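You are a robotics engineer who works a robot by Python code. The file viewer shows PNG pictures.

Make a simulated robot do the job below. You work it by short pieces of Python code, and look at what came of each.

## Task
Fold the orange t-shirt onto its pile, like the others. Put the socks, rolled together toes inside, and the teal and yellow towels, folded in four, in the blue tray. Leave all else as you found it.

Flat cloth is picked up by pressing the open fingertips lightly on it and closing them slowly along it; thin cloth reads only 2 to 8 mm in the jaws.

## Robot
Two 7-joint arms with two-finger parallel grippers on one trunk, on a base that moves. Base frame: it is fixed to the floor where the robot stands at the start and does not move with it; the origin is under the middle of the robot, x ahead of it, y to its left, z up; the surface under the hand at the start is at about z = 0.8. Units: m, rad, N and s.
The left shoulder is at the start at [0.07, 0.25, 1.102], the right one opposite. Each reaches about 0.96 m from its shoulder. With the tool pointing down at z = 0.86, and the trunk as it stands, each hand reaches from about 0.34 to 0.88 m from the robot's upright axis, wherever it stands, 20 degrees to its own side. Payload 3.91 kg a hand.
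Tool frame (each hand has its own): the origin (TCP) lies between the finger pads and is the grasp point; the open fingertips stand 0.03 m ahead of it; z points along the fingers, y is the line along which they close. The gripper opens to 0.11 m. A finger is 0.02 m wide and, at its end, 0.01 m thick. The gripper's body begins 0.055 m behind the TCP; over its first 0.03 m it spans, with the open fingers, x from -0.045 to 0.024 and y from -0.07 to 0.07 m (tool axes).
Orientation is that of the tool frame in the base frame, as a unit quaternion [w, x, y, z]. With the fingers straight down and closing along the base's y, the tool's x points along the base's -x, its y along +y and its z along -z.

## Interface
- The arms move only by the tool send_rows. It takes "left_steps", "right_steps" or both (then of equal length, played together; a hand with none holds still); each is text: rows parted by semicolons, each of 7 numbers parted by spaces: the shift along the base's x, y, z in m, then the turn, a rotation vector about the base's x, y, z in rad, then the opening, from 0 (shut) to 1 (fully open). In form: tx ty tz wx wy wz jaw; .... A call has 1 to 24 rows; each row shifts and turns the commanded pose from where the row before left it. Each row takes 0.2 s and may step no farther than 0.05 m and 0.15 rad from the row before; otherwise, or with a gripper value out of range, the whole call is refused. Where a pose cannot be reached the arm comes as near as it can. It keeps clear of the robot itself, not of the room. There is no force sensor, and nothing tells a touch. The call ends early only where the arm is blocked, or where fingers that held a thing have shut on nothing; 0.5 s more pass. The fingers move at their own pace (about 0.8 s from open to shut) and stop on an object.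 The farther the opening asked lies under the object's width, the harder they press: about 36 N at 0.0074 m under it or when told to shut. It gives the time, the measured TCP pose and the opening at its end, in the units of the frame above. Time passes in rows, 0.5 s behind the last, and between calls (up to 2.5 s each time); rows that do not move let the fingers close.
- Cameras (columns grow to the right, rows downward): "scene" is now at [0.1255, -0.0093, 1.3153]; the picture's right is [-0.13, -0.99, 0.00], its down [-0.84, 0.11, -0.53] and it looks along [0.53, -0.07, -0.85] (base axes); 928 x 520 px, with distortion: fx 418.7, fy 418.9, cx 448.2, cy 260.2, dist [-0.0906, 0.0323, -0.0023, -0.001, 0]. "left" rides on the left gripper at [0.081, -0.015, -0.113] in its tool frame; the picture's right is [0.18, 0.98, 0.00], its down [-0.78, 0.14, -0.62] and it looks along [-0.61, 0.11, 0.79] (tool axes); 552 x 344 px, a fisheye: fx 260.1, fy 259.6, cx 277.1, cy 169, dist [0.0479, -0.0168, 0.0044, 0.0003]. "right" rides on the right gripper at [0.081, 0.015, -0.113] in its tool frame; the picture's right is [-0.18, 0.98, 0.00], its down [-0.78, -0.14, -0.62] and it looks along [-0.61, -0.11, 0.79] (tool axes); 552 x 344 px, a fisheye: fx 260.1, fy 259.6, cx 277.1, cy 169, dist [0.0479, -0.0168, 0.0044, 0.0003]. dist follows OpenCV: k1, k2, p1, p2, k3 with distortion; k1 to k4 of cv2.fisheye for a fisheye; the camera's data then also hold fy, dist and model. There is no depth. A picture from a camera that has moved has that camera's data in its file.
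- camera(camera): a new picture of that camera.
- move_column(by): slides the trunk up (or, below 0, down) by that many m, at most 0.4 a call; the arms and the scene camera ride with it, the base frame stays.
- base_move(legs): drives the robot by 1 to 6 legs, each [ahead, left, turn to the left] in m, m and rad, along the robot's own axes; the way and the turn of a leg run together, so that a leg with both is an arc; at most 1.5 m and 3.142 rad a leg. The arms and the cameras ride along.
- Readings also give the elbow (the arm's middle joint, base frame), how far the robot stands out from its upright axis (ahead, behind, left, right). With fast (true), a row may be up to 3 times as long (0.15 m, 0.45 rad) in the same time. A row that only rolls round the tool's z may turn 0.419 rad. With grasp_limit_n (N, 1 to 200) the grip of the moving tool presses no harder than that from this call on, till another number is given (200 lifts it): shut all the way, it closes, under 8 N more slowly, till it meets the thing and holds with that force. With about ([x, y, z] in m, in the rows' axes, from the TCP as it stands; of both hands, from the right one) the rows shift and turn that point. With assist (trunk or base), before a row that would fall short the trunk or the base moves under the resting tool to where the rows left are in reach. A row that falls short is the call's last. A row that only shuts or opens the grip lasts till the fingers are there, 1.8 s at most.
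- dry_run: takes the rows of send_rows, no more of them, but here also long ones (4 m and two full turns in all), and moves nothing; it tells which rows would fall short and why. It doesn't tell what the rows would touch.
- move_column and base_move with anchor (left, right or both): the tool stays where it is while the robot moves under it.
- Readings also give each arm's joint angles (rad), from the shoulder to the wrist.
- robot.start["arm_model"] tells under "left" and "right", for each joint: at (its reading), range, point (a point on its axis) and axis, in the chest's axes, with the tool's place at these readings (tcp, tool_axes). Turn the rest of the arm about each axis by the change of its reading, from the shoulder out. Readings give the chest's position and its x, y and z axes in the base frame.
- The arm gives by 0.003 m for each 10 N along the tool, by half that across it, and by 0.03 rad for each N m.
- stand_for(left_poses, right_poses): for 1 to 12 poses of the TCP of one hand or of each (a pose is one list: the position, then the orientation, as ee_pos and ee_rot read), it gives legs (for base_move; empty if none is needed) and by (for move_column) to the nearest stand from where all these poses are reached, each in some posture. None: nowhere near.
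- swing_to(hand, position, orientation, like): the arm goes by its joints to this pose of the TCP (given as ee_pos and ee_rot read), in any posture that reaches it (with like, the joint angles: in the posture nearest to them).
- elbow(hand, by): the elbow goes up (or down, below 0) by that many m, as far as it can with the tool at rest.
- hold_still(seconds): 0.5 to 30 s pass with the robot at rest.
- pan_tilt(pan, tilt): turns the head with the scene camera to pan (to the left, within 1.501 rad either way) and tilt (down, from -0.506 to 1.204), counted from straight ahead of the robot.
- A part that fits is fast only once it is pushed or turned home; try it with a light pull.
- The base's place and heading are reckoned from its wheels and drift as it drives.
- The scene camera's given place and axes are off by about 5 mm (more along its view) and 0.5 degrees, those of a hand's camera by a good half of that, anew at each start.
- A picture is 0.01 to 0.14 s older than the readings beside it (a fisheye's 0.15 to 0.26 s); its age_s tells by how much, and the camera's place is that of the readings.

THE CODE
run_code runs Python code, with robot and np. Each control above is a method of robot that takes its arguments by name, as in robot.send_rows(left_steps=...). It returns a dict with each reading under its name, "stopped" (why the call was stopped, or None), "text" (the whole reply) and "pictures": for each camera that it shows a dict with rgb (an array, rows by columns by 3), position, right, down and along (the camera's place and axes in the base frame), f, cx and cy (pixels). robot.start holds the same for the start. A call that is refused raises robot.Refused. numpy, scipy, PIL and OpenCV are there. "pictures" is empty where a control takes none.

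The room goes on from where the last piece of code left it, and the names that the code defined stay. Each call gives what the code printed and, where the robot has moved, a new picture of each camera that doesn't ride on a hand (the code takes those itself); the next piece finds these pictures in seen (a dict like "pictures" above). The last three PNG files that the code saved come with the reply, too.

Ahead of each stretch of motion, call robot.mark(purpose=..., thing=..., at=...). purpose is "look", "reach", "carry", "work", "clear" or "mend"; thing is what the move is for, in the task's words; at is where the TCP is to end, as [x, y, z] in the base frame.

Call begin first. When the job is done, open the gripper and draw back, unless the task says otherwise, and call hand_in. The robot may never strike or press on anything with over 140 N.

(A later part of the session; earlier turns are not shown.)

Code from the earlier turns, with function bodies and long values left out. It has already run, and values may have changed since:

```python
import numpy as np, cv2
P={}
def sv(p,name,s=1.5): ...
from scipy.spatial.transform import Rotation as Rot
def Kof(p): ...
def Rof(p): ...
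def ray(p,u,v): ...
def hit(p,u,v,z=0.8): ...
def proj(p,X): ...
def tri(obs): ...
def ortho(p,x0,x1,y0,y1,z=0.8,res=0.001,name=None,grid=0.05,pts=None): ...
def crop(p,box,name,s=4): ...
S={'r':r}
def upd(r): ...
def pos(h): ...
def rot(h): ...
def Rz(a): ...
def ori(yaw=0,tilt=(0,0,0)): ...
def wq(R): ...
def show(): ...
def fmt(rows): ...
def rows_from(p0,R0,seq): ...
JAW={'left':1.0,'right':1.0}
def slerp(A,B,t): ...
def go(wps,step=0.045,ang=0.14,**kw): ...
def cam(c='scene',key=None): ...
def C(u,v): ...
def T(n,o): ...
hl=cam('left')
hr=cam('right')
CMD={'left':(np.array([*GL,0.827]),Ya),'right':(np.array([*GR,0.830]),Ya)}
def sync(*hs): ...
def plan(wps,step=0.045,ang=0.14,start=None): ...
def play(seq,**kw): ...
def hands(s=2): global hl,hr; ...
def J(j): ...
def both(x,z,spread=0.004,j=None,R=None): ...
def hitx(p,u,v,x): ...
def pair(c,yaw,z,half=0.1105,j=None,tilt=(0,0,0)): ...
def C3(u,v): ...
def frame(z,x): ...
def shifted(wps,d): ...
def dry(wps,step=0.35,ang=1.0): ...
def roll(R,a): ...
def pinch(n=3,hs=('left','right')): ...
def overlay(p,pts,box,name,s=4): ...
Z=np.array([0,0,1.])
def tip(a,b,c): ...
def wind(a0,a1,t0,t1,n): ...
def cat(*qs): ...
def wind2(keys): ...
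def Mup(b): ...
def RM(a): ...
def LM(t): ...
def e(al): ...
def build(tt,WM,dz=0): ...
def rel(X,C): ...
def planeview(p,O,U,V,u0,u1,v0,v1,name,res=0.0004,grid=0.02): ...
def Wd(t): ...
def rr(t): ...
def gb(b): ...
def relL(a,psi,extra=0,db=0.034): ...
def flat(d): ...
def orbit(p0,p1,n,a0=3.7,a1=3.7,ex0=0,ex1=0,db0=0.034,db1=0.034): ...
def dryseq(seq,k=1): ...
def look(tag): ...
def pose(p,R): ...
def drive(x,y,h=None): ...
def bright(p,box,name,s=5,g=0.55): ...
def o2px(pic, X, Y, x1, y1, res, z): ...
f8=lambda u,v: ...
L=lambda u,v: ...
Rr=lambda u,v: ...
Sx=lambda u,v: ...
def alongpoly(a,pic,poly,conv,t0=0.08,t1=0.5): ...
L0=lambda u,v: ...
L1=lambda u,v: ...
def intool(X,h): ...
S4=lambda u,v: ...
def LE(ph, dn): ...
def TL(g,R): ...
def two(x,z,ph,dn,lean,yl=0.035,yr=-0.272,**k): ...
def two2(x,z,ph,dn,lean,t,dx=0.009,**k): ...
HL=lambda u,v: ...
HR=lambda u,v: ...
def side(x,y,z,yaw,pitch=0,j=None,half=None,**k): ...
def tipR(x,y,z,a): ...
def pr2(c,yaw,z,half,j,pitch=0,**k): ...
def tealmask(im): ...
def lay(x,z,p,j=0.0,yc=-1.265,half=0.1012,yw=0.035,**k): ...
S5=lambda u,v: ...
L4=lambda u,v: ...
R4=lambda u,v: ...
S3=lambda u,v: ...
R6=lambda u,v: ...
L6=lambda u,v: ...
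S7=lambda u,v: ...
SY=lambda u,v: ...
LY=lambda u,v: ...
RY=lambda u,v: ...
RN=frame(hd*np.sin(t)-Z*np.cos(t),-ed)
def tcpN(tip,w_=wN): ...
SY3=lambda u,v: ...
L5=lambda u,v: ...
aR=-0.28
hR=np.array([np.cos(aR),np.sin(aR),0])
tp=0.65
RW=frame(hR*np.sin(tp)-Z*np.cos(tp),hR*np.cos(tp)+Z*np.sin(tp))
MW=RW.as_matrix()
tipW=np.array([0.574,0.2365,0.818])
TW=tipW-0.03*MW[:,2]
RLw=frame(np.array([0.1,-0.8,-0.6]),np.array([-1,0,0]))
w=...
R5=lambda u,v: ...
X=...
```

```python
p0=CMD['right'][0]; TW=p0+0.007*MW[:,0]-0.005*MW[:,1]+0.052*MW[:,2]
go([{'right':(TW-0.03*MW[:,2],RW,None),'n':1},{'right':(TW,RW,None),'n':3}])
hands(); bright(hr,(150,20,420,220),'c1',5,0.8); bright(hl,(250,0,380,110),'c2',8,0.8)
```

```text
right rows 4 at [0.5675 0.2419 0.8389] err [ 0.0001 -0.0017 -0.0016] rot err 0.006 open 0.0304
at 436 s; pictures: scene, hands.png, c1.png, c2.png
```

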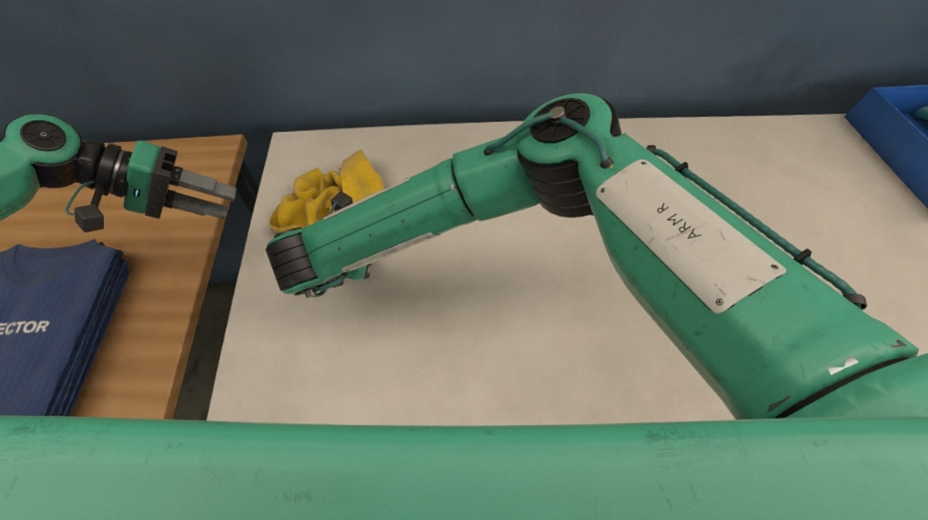

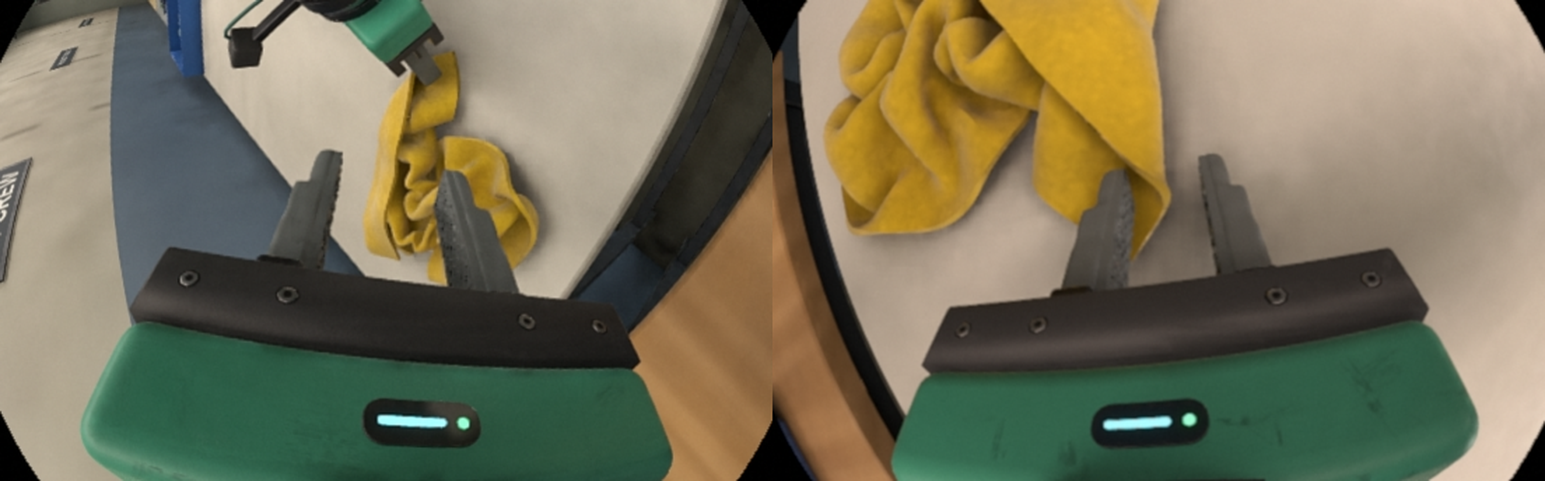

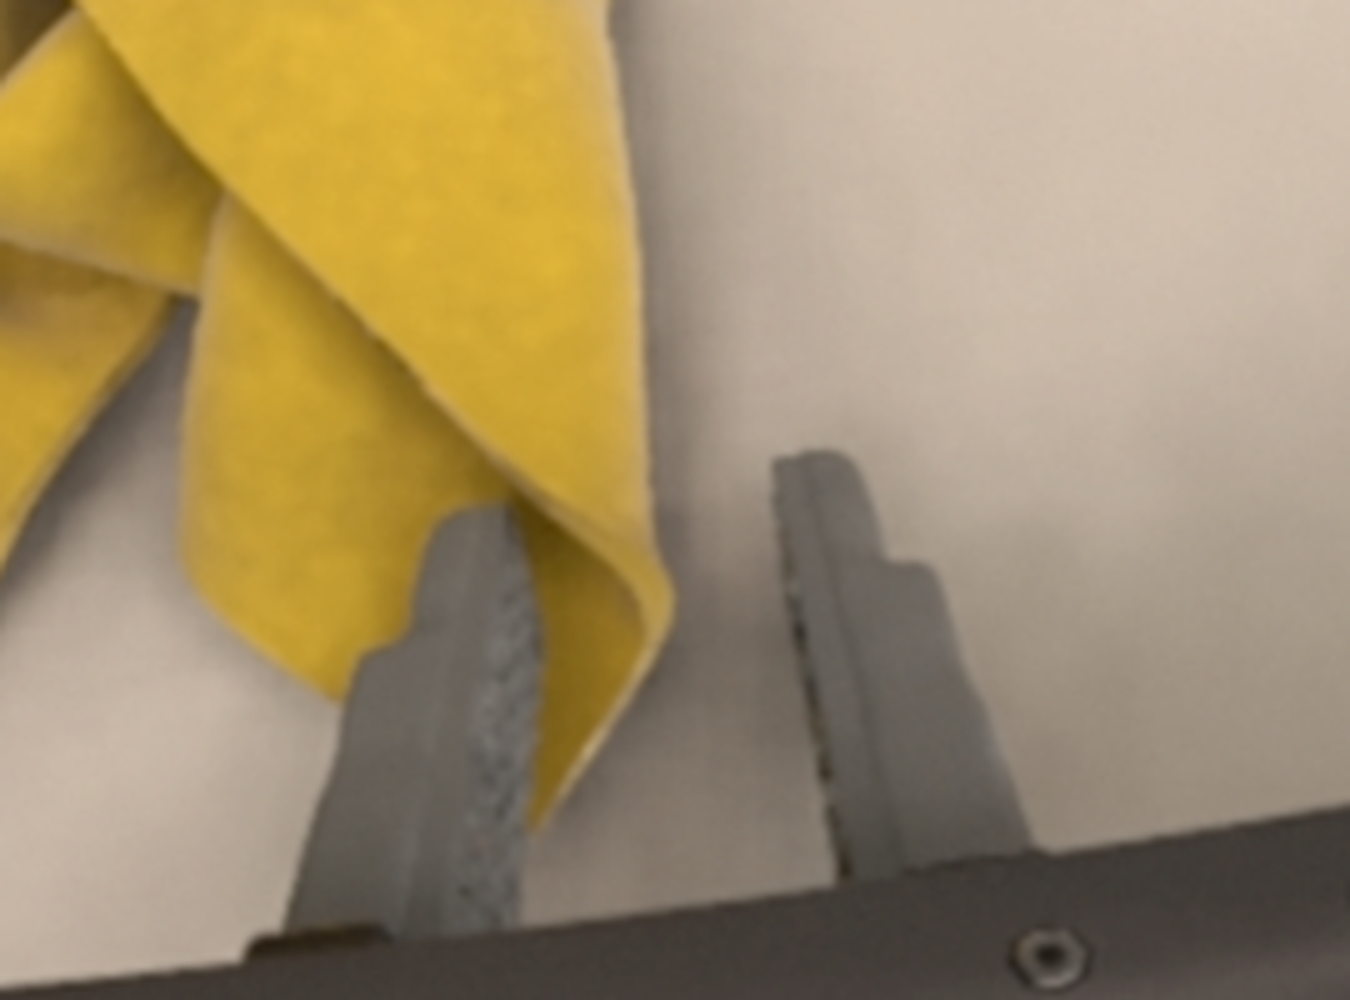

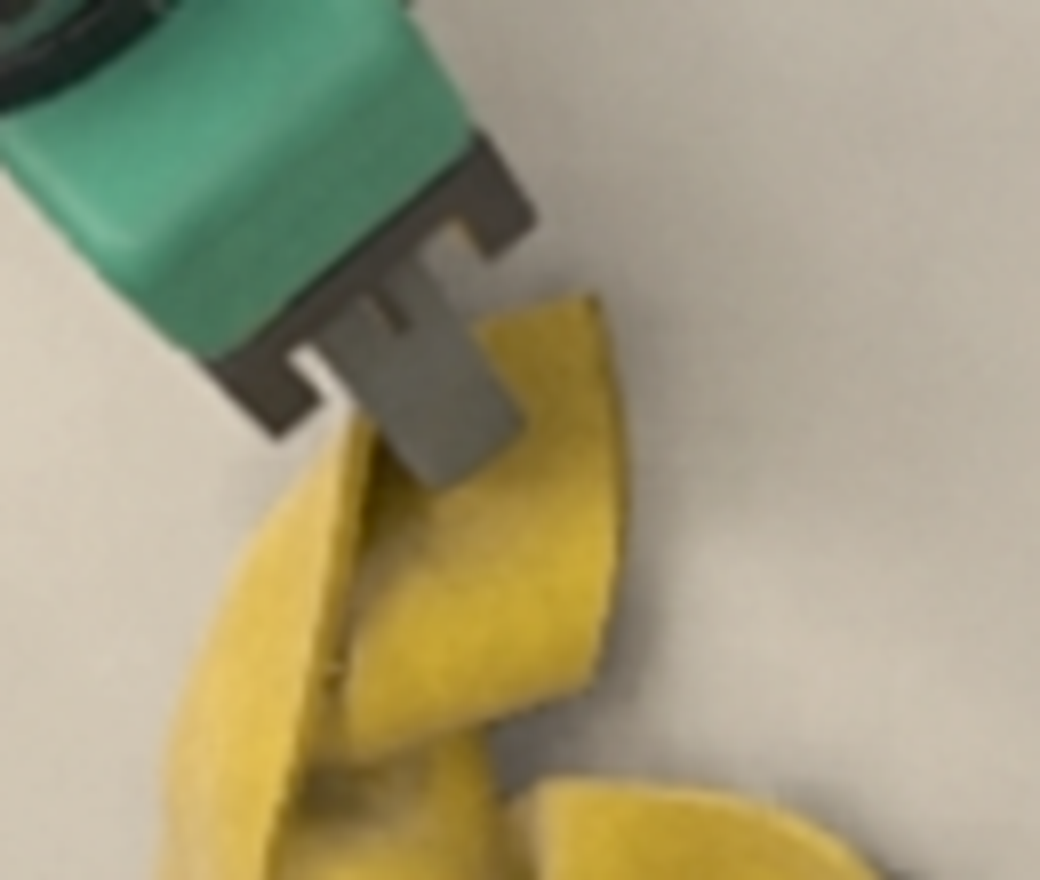

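```python
show()
print(CMD,JAW)
hands()
sc=cam('scene','sc')
bright(sc,(0,0,928,520),'s.png',1.5,1.0)
```

```text
left [0.5604 0.4246 0.9951] z [ 0.098 -0.795 -0.599] y [-0.     0.601 -0.799] open 0.0429 q [0.813, 1.319, -1.03, 1.765, 2.276, -1.042, 0.131] elb [0.197, 0.7027, 1.1751]
right [0.5675 0.2419 0.8389] z [ 0.579 -0.171 -0.797] y [-0.276 -0.961  0.006] open 0.0304 q [1.37, -0.272, -2.068, 1.344, -2.278, 1.419, 2.154] elb [0.4711, -0.0572, 1.1621]
base [0.0307, 0.0704, -0.006] chest [0.0354, 0.0745, 1.2473] t 436.2 stopped None
{'left': (array([0.56 , 0.425, 0.995]), Rotation.from_matrix(array([[-9.95037190e-01,  6.93889390e-18,  9.95037190e-02],
                            [-7.96029752e-02,  6.00000000e-01, -7.96029752e-01],
                            [-5.97022314e-02, -8.00000000e-01, -5.97022314e-01]]))), 'right': (array([0.56736014, 0.24361194, 0.84054623]), Rotation.from_matrix(array([[ 7.65080664e-01, -2.76355649e-01,  5.81617686e-01],
                            [-2.20002254e-01, -9.61055438e-01, -1.67246682e-01],
                            [ 6.05186406e-01, -2.77555756e-17, -7.96083799e-01]])))} {'left': 0.4, 'right': 0.27}
at 436 s; pictures: hands.png, s.png.png
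```

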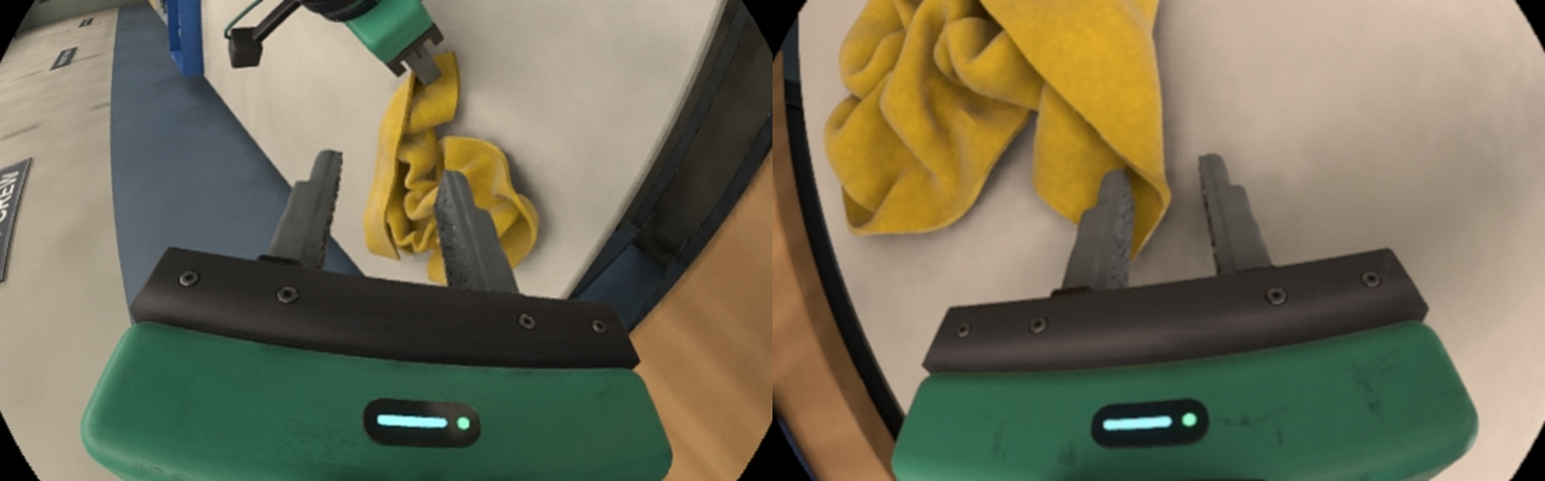

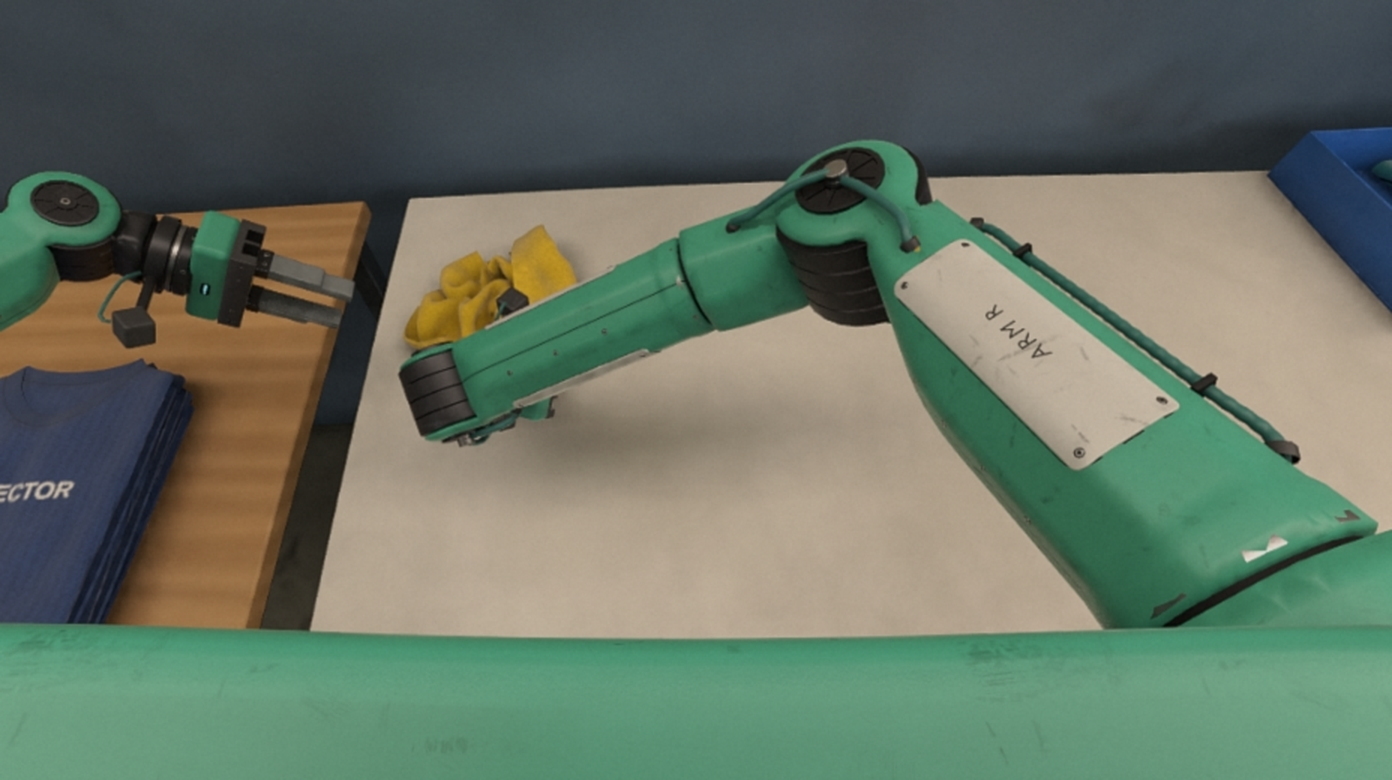

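```python
RT=ori(-np.pi/2)
print(RT.as_matrix().round(2), (RT*RW.inv()).as_rotvec())
w=[{'right':(TW+np.array([0,-0.01,0.08]),RW,0)},{'right':([0.58,0.10,1.10],Rz(0.9)*ori(-np.pi-0.28,(0,0,0)),0)},{'right':([0.58,-0.02,1.22],RT,0)}]
dry(w)
```

```text
[[-0.  1.  0.]
 [ 1.  0.  0.]
 [ 0.  0. -1.]] [-0.45082425  0.59872933  1.77692035]
4 rows: every row is in reach
at 436 s; pictures: scene
```

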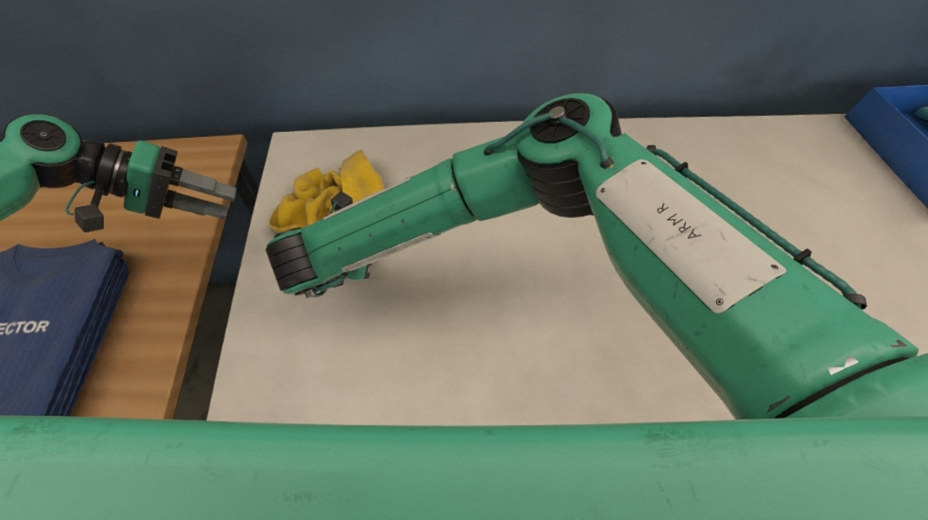

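```python
robot.mark(purpose='reach',thing='yellow towel',at=[float(v) for v in TW])
go([{'right':(TW,RW,0.0),'n':3}])
print(S['r']['right_opening'])
if 0.0015<S['r']['right_opening']<0.012:
    robot.mark(purpose='work',thing='yellow towel',at=[0.58,-0.02,1.25])
    go([{'right':(TW+np.array([0.003,-0.005,0.07]),Rot.from_rotvec((RT*RW.inv()).as_rotvec()*0.1)*RW,0)},{'right':([0.58,0.14,1.10],Rot.from_rotvec((RT*RW.inv()).as_rotvec()*0.55)*RW,0)},{'right':([0.58,-0.02,1.25],RT,0)}],step=0.04)
show(); hands()
```

```text
right rows 3 at [0.5674 0.2414 0.8387] err [ 0.     -0.0022 -0.0018] rot err 0.003 open 0.0032
0.0032
right rows 16 at [ 0.58   -0.0218  1.2495] err [ 0.     -0.0018 -0.0005] rot err 0.002 open 0.003
left [0.5605 0.4245 0.995 ] z [ 0.096 -0.795 -0.599] y [-0.001  0.601 -0.799] open 0.0429 q [0.812, 1.319, -1.03, 1.759, 2.279, -1.042, 0.126] elb [0.1969, 0.7031, 1.176]
right [ 0.58   -0.0218  1.2495] z [ 0.001 -0.001 -1.   ] y [1.    0.001 0.001] open 0.003 q [1.969, 0.511, -1.585, 1.71, -1.204, 1.698, -0.36] elb [0.4291, -0.3591, 1.3871]
base [0.0306, 0.0704, -0.006] chest [0.0357, 0.0726, 1.2477] t 450.4 stopped None
at 451 s; pictures: scene, hands.png
```

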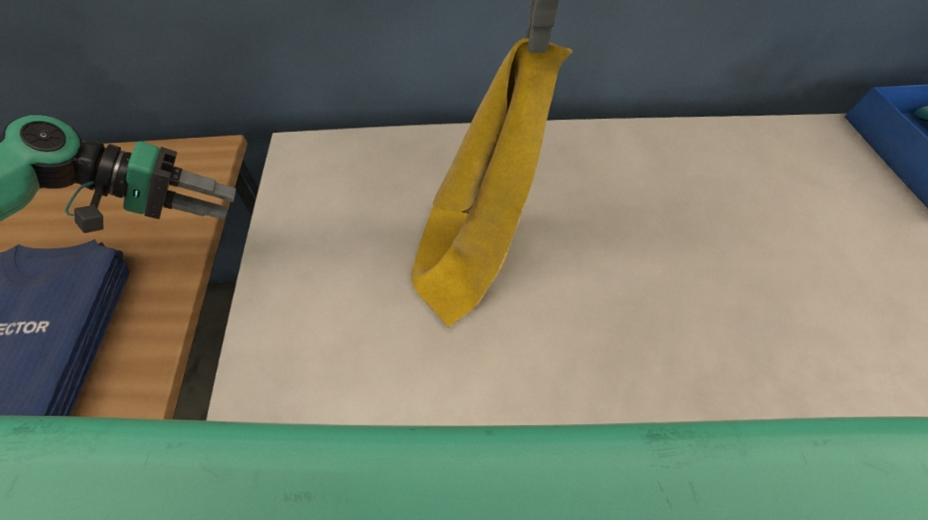

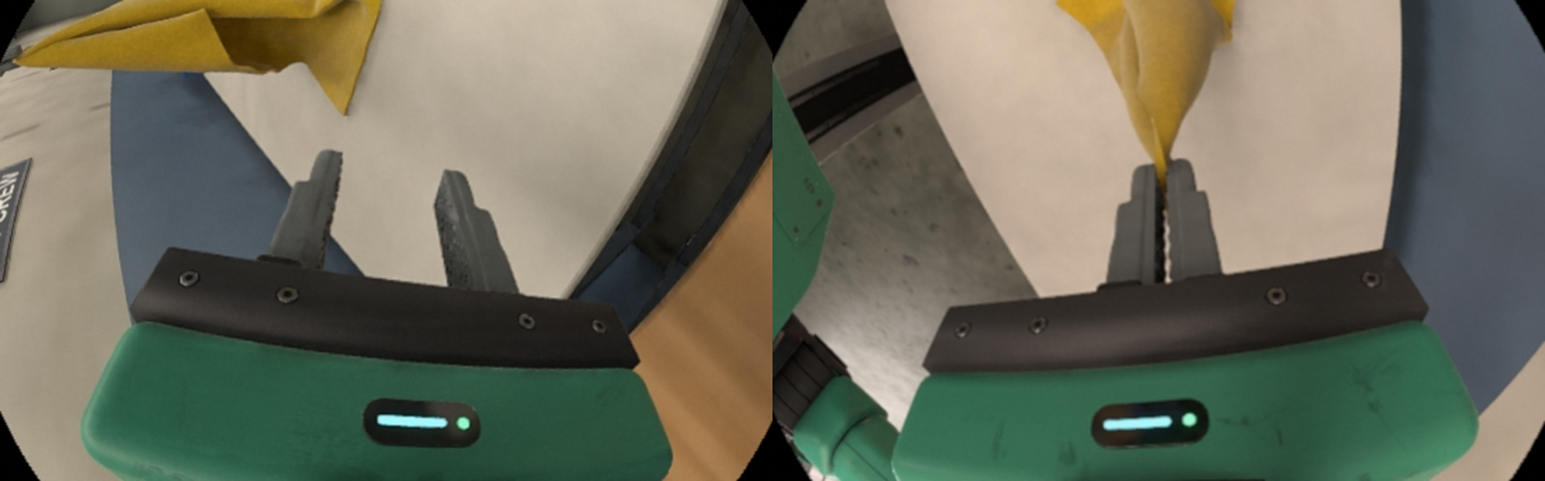

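```python
sc=cam('scene','sc')
bright(sc,(380,20,600,340),'a',3.5,0.8)
bright(hl,(0,0,300,110),'b',5,0.8)
bright(hr,(170,0,370,140),'c',5,0.8)
```

```text
at 453 s; pictures: a.png, b.png, c.png
```

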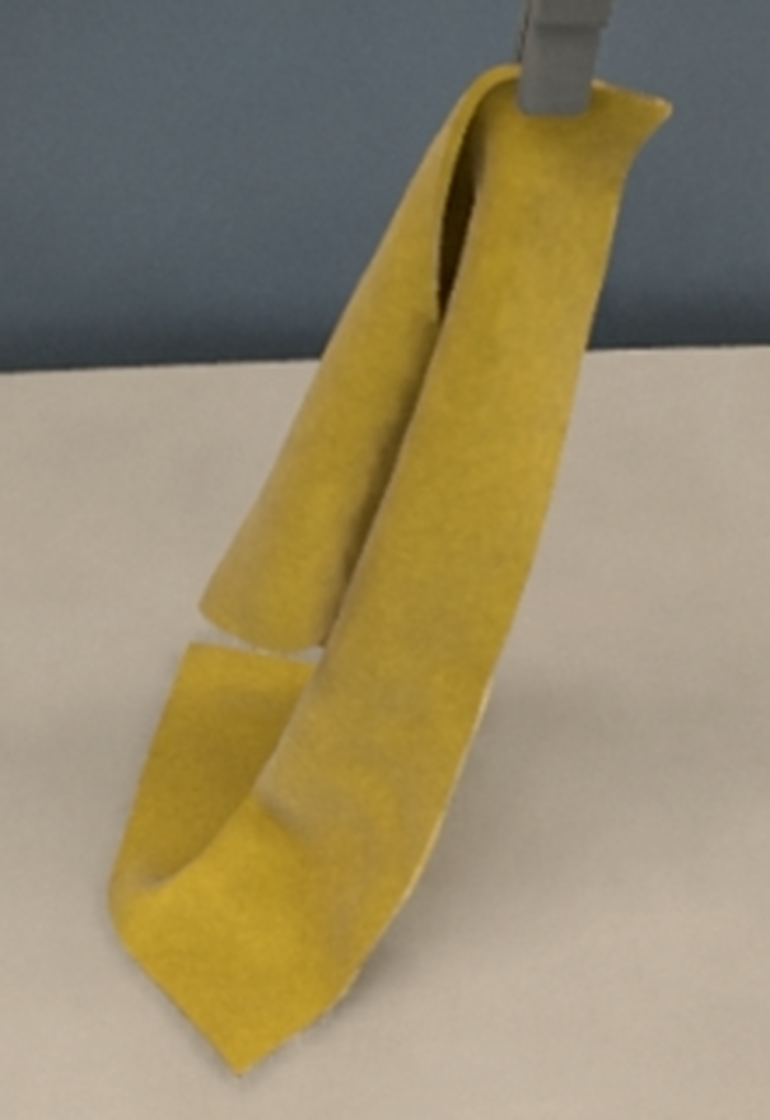

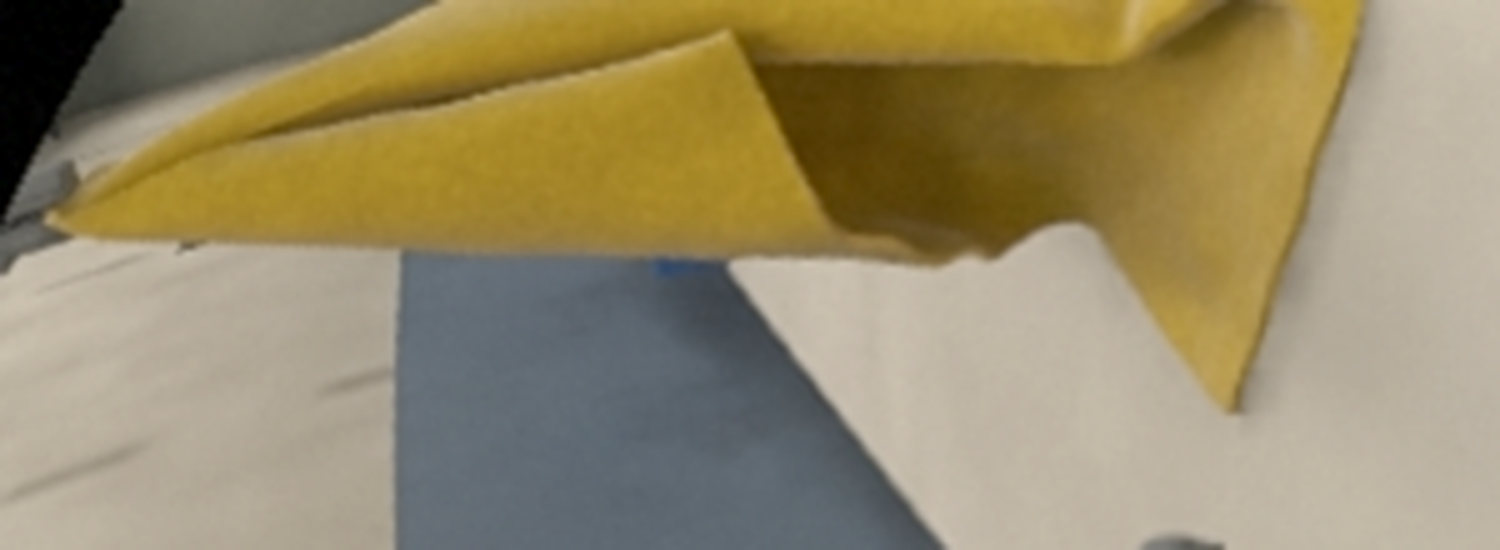

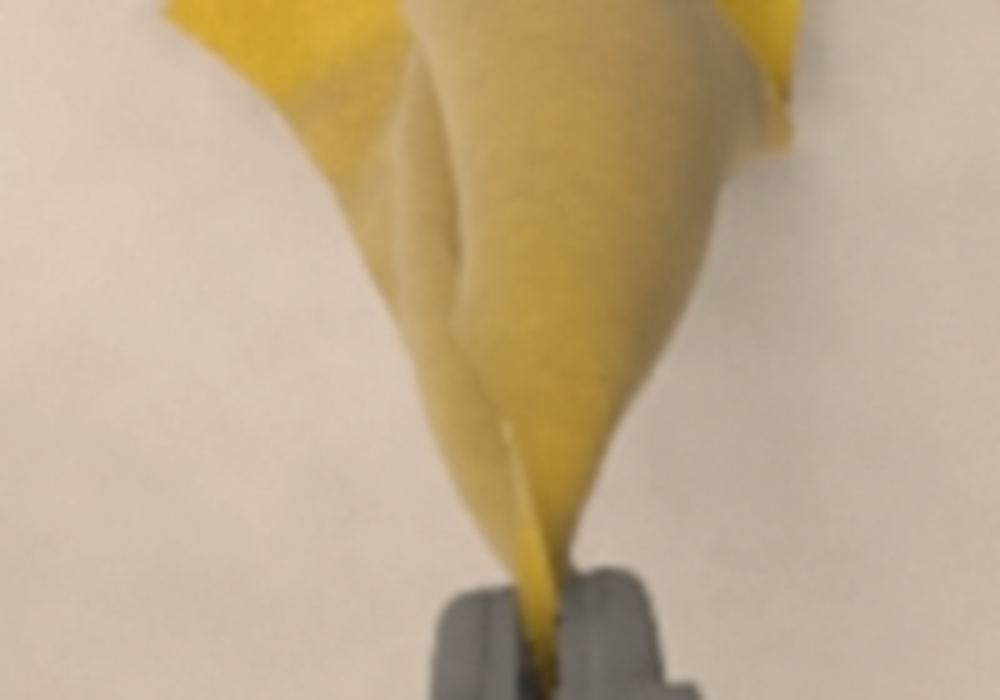

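```python
A=lambda u,v:(sc,380+u/3.5,20+v/3.5); B=lambda u,v:(hl,u/5,v/5); C=lambda u,v:(hr,170+u/5,v/5)
C2=T('C2',[A(325,647),B(728,30)])
T('C2b',[A(200,608),B(728,30)])
T('farcorner',[A(190,645),B(1235,412)])
for a in [(200,608),(225,630),(260,648),(290,652)]:
    for b in [(780,130),(835,232)]:
        T(str((a,b)),[A(*a),B(*b)])
print(hit(*A(190,645),0.803),hit(*A(240,1075),0.803),hit(*A(112,905),0.803), hit(*B(1235,412),0.803))
print('N', hitx(*A(670,105),0.58))
```

```text
C2 [0.5529 0.0322 0.9847] [0.0046 0.0046]
C2b [0.5502 0.0843 1.    ] [0.013 0.013]
farcorner [0.7031 0.0951 0.8056] [0.0063 0.0063]
((200, 608), (780, 130)) [0.5779 0.0847 0.9796] [0.0057 0.0057]
((200, 608), (835, 232)) [0.6078 0.0858 0.9576] [0.0021 0.0021]
((225, 630), (780, 130)) [0.5768 0.0742 0.974 ] [0.0007 0.0007]
((225, 630), (835, 232)) [0.6072 0.075  0.9513] [0.0075 0.0075]
((260, 648), (780, 130)) [0.5772 0.0591 0.9679] [0.0035 0.0035]
((260, 648), (835, 232)) [0.6086 0.0593 0.9442] [0.0124 0.0124]
((290, 652), (780, 130)) [0.5796 0.0458 0.9642] [0.0048 0.0048]
((290, 652), (835, 232)) [0.612  0.0452 0.9396] [0.014 0.014]
[0.71345314 0.09539193 0.803     ] [0.44314972 0.06851486 0.803     ] [0.53886408 0.13417722 0.803     ] [0.69697491 0.09734638 0.803     ]
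N [ 0.58       -0.06323083  1.21545253]
at 453 s; pictures: none, as the robot has not moved
```

```python
w=[{'right':([0.66,0.20,1.25],ori(-2.8),0)}]
dry(w)
robot.mark(purpose='work',thing='yellow towel',at=[0.66,0.20,1.25])
go(w,step=0.03)
show(); hands()
```

```text
2 rows: every row is in reach
right rows 9 at [0.6608 0.1969 1.2486] err [ 0.0008 -0.0031 -0.0014] rot err 0.004 open 0.003
left [0.5601 0.4237 0.9955] z [ 0.098 -0.794 -0.6  ] y [-0.     0.603 -0.798] open 0.0429 q [0.812, 1.321, -1.03, 1.766, 2.276, -1.038, 0.129] elb [0.1962, 0.7041, 1.176]
right [0.6608 0.1969 1.2486] z [-0.004 -0.003 -1.   ] y [ 0.335 -0.942  0.001] open 0.003 q [1.984, -0.106, -1.716, 0.984, -1.127, 1.646, 0.73] elb [0.464, -0.119, 1.4052]
base [0.0306, 0.0704, -0.006] chest [0.036, 0.0736, 1.2481] t 457.6 stopped None
at 458 s; pictures: scene, hands.png
```

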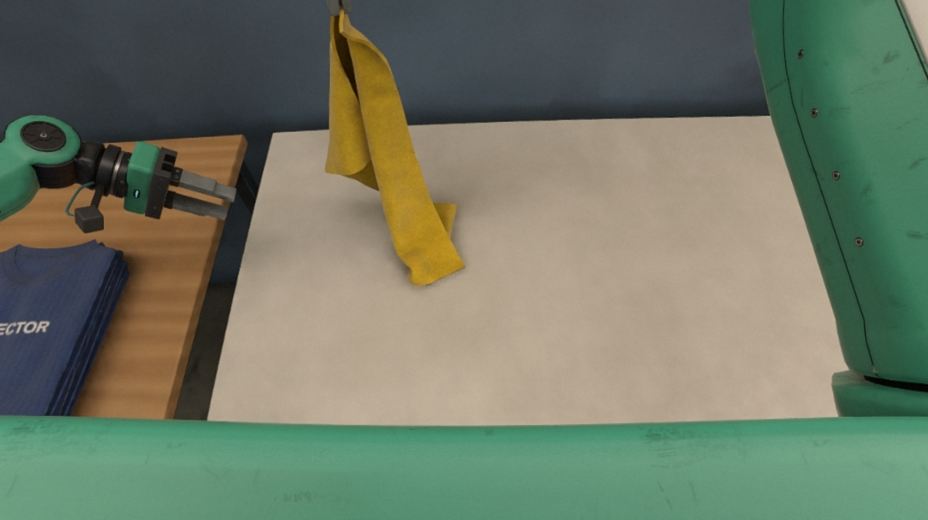

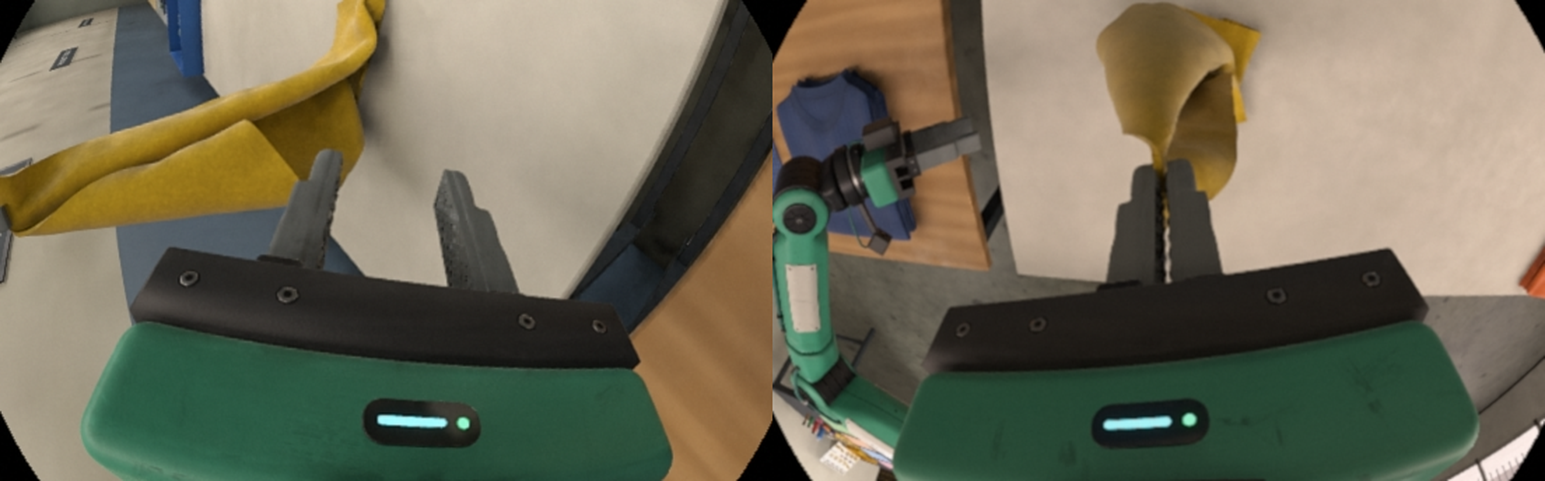

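```python
sc=cam('scene','sc'); hands()
bright(sc,(290,0,490,220),'a',5,0.8)
bright(hl,(0,40,300,190),'b',5,0.8)
bright(hr,(200,0,370,160),'c',5,0.8)
```

```text
at 461 s; pictures: a.png, b.png, c.png
```

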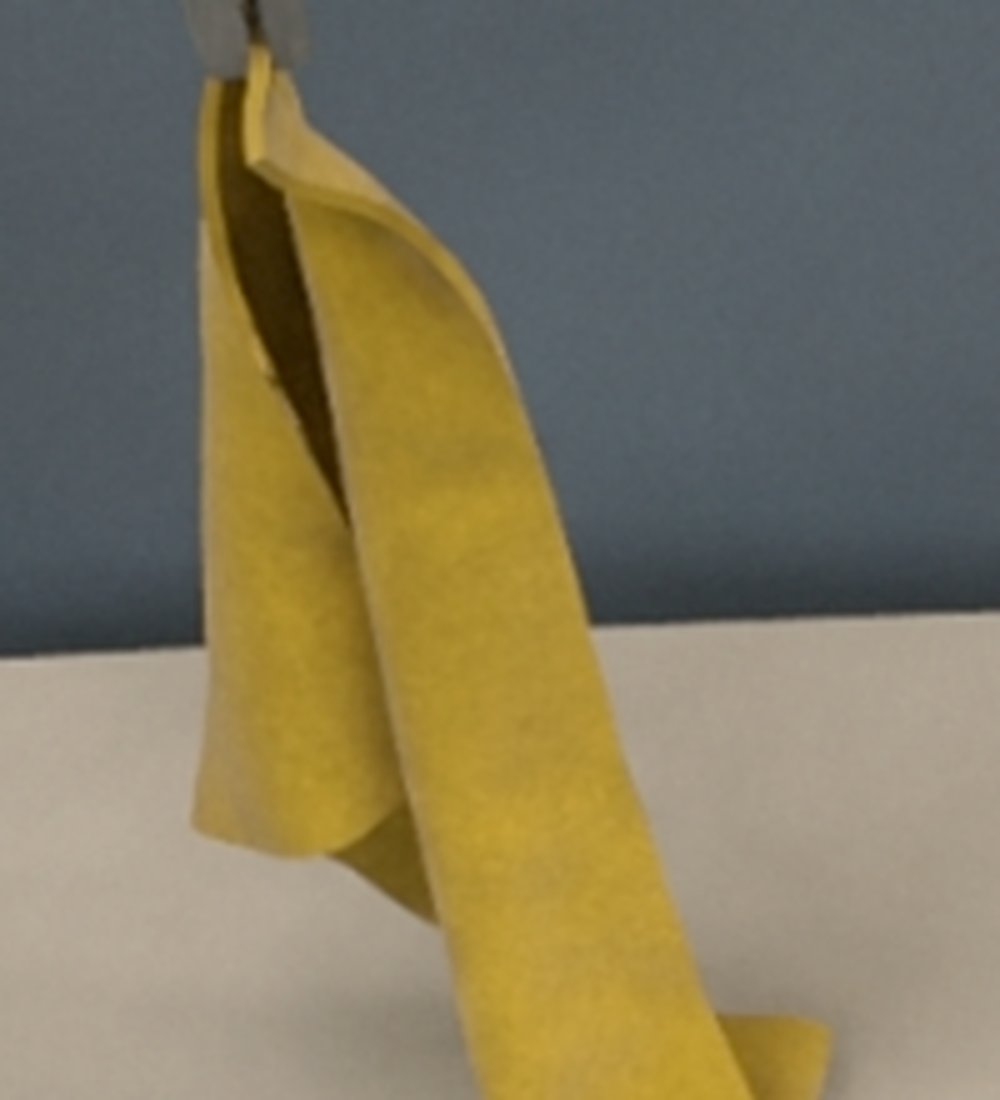

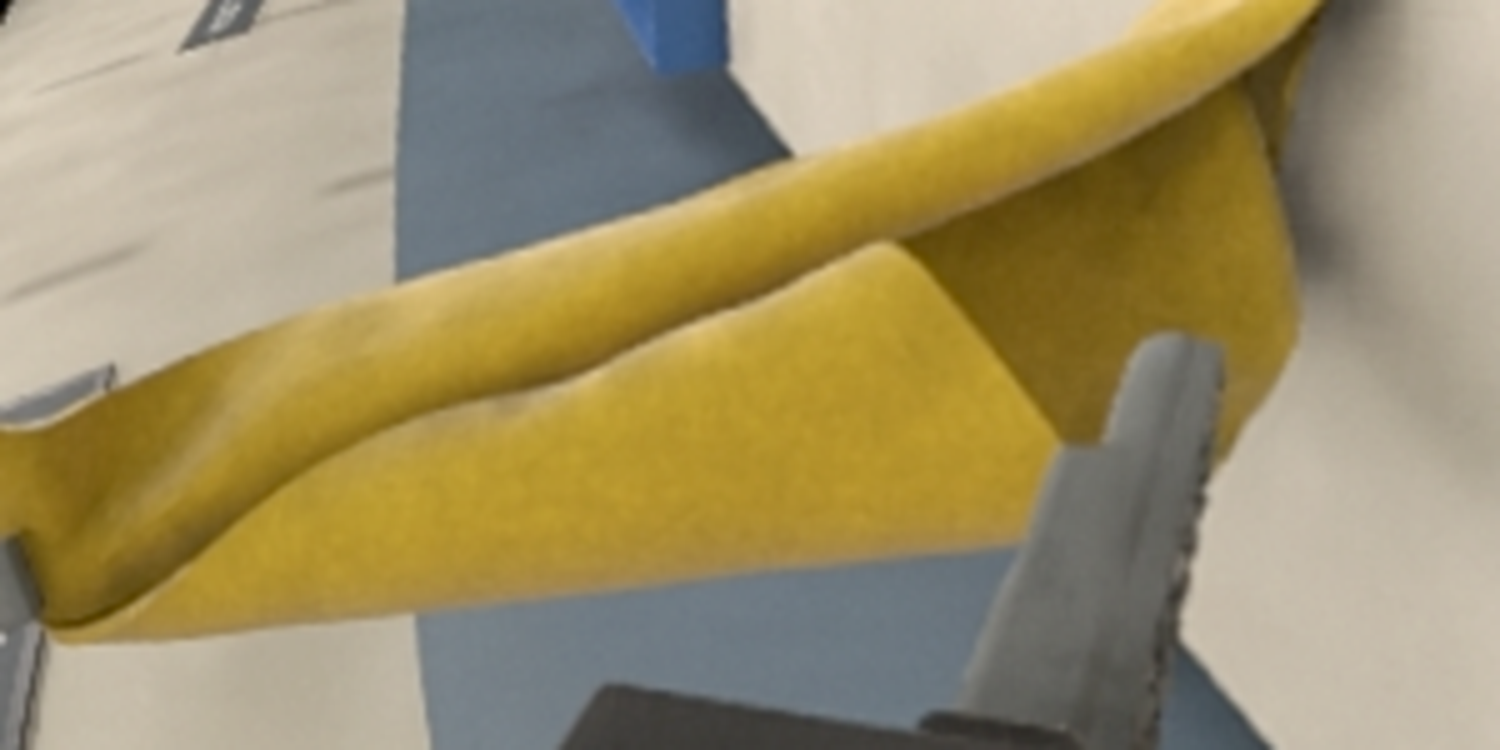

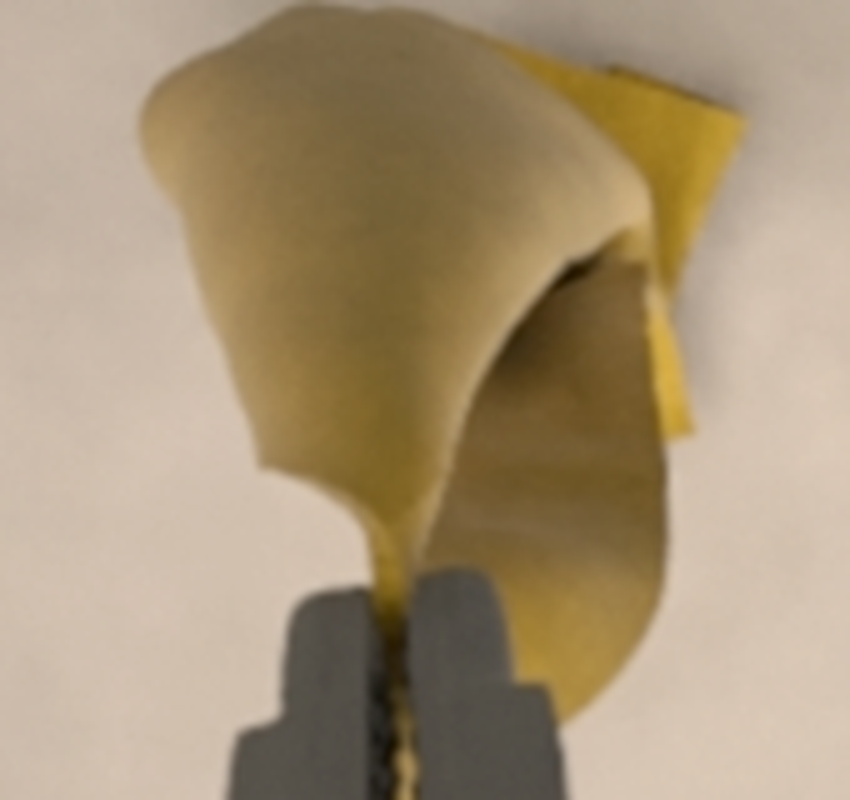

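```python
A=lambda u,v:(sc,290+u/5,v/5); B=lambda u,v:(hl,u/5,40+v/5); C=lambda u,v:(hr,200+u/5,v/5)
hemB=[(50,625),(110,610),(180,570),(250,515),(320,460),(400,422),(480,400),(550,383),(620,352),(700,318),(780,290),(850,252),(885,240)]
for a in [(212,90),(208,150),(215,230),(240,310),(270,375),(300,425),(345,520)]:
    print('hem',a,alongpoly(A(*a),hl,hemB,B,0.4,0.9))
botB=[(885,240),(920,260),(980,335),(1060,440),(1120,520)]
for a in [(195,830),(240,845),(300,857),(340,848),(375,825),(405,800)]:
    print('bot',a,alongpoly(A(*a),hl,botB,B,0.4,0.9))
mfB=[(120,500),(250,400),(400,345),(550,300),(700,250),(850,195),(1000,140),(1150,80),(1280,20)]
for a in [(290,200),(320,340),(350,520),(385,700),(410,800),(440,920),(480,1090)]:
    print('mainfold',a,alongpoly(A(*a),hl,mfB,B,0.4,0.9))
T('N',[A(255,165),C(262,465)])
bright(hl,(0,0,552,344),'d',2.5,0.8)
```

```text
hem (212, 90) (array([0.6623, 0.2069, 1.2086]), np.float64(0.1))
hem (208, 150) (array([0.6615, 0.2109, 1.1944]), np.float64(0.1))
hem (215, 230) (array([0.6573, 0.2124, 1.1762]), np.float64(0.2))
hem (240, 310) (array([0.653 , 0.2095, 1.1569]), np.float64(0.1))
hem (270, 375) (array([0.6496, 0.2046, 1.1404]), np.float64(0.2))
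hem (300, 425) (array([0.6477, 0.1991, 1.1267]), np.float64(0.2))
hem (345, 520) (array([0.6493, 0.1926, 1.0953]), np.float64(0.2))
bot (195, 830) (array([0.6807, 0.2739, 0.946 ]), np.float64(2.5))
bot (240, 845) (array([0.6719, 0.2567, 0.9474]), np.float64(0.1))
bot (300, 857) (array([0.6587, 0.233 , 0.9547]), np.float64(0.1))
bot (340, 848) (array([0.6688, 0.2217, 0.9485]), np.float64(0.1))
bot (375, 825) (array([0.6958, 0.2151, 0.9325]), np.float64(0.1))
bot (405, 800) (array([0.7259, 0.2099, 0.9153]), np.float64(0.1))
mainfold (290, 200) (array([0.6478, 0.19  , 1.1889]), np.float64(2.4))
mainfold (320, 340) (array([0.6382, 0.1871, 1.1575]), np.float64(0.4))
mainfold (350, 520) (array([0.6312, 0.1869, 1.1088]), np.float64(0.3))
mainfold (385, 700) (array([0.6289, 0.1866, 1.0484]), np.float64(0.2))
mainfold (410, 800) (array([0.6256, 0.1844, 1.012 ]), np.float64(0.3))
mainfold (440, 920) (array([0.6191, 0.1809, 0.9661]), np.float64(0.2))
mainfold (480, 1090) (array([0.605 , 0.1755, 0.8967]), np.float64(0.1))
N [0.6722 0.2103 1.1846] [0.0073 0.0073]
at 461 s; pictures: d.png
```

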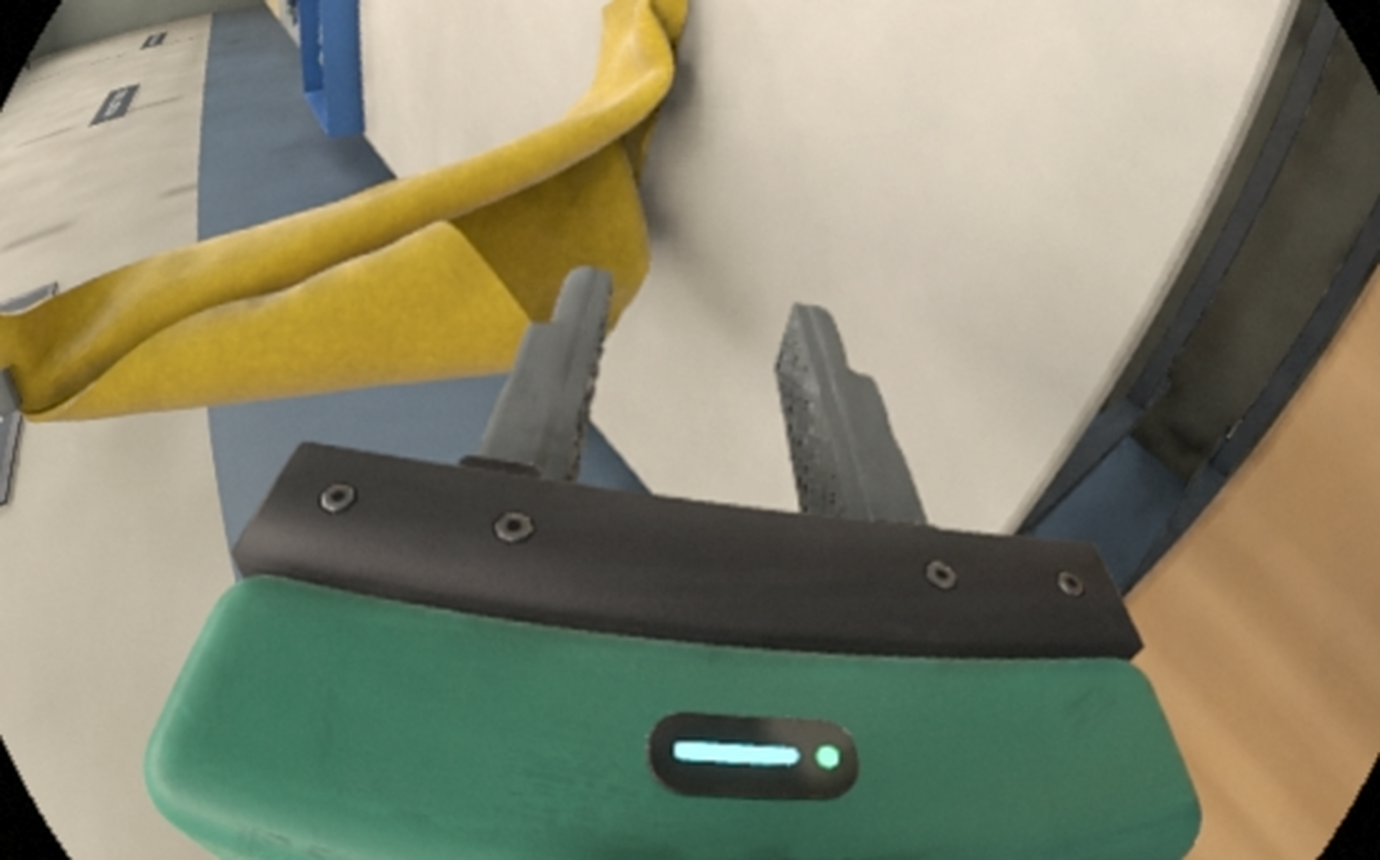

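```python
def LH(hd,p=0.1):   # left hand level, heading hd, pitched down by p, camera below
    z=np.array([np.cos(hd)*np.cos(p),np.sin(hd)*np.cos(p),-np.sin(p)])
    x=np.array([-np.cos(hd)*np.sin(p),-np.sin(hd)*np.sin(p),-np.cos(p)])
    return frame(z,x)
R1=LH(0.12,0.15)
print(R1.as_matrix().round(2),(R1*rot('left').inv()).as_rotvec())
pre=np.array([0.585,0.208,1.180])
w=[{'left':([0.55,0.31,1.12],Rot.from_rotvec((R1*rot('left').inv()).as_rotvec()*0.6)*rot('left'),0.25)},{'left':(pre,R1,0.22)}]
dry(w)
w2=w+[{'left':([0.66,0.217,1.170],R1,0.22)},{'left':([0.66,0.28,0.99],LH(0,0.15),0.1)}]
dry(w2)
w3=w2+[{'left':([0.66,0.33,1.05],LH(-0.8,0.4),0.0)},{'left':([0.66,0.36,1.15],LH(-1.57,0.8),0.0)},{'left':([0.66,0.36,1.22],ori(-np.pi/2),0.0)}]
dry(w3)
print(robot.start['arm_model']['left'])
```

```text
[[-0.15 -0.12  0.98]
 [-0.02  0.99  0.12]
 [-0.99  0.   -0.15]] [ 0.85929693 -1.18049131  0.7057131 ]
2 rows: every row is in reach
4 rows: every row is in reach
7 rows: every row is in reach
{'at': [1.78181, 0.71593, -1.46276, 2.04727, 1.82561, -1.72177, 1.35315], 'range': [[-1.15192, 2.96706], [-0.40143, 2.56563], [-2.56563, 2.56563], [0.03491, 2.51327], [-2.86234, 2.86234], [-2.00713, 2.00713], [-3.00197, 3.00197]], 'point': [[0.0658, 0.1745, 0.0006], [0.0658, 0.2501, 0.0006], [0.1543, 0.3289, 0.0198], [0.373, 0.4976, 0.0698], [0.4164, 0.3879, 0.0918], [0.4687, 0.1444, 0.128], [0.4689, 0.1449, 0.073]], 'axis': [[0.0, -1.0, 0.0001], [-0.2132, 0.0001, 0.977], [-0.7372, -0.6563, -0.1608], [0.2811, -0.0815, -0.9562], [-0.208, 0.9675, -0.1435], [-0.9775, -0.211, -0.0058], [-0.0042, -0.0079, 1.0]], 'slides': [False, False, False, False, False, False, False], 'tcp': [0.4695, 0.1459, -0.062], 'tool_axes': [[-1.0, 0.005, -0.0042], [0.005, 1.0, 0.0079], [0.0042, 0.0079, -1.0]]}
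at 461 s; pictures: scene
```

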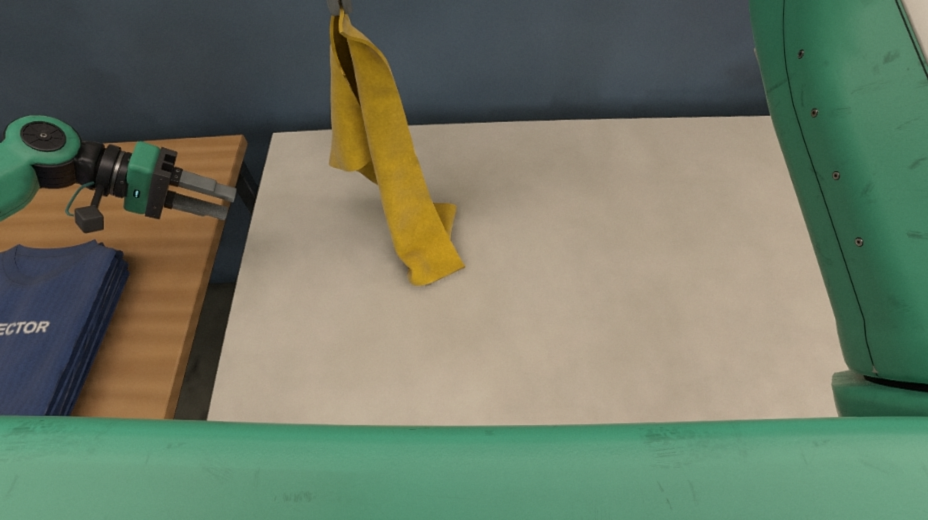

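```python
robot.mark(purpose='reach',thing='yellow towel',at=[0.585,0.208,1.18])
go(w,step=0.035)
show(); sc=cam('scene','sc'); hands()
bright(sc,(260,0,460,220),'a',5,0.8)
bright(hl,(130,0,420,220),'b',4.5,0.8)
```

```text
left rows 12 at [0.5854 0.2073 1.181 ] err [ 0.0004 -0.0007  0.001 ] rot err 0.003 open 0.025
left [0.5854 0.2073 1.181 ] z [ 0.982  0.116 -0.147] y [-0.118  0.993 -0.001] open 0.025 q [1.182, 0.649, -1.304, 2.384, -0.108, -1.819, 1.361] elb [0.412, 0.545, 1.1281]
right [0.6608 0.1974 1.2482] z [-0.004 -0.003 -1.   ] y [ 0.337 -0.941  0.001] open 0.003 q [1.984, -0.11, -1.716, 0.983, -1.127, 1.648, 0.73] elb [0.4631, -0.118, 1.4052]
base [0.0306, 0.0703, -0.006] chest [0.0368, 0.0722, 1.2479] t 463.5 stopped None
at 464 s; pictures: scene, hands.png, a.png, b.png
```

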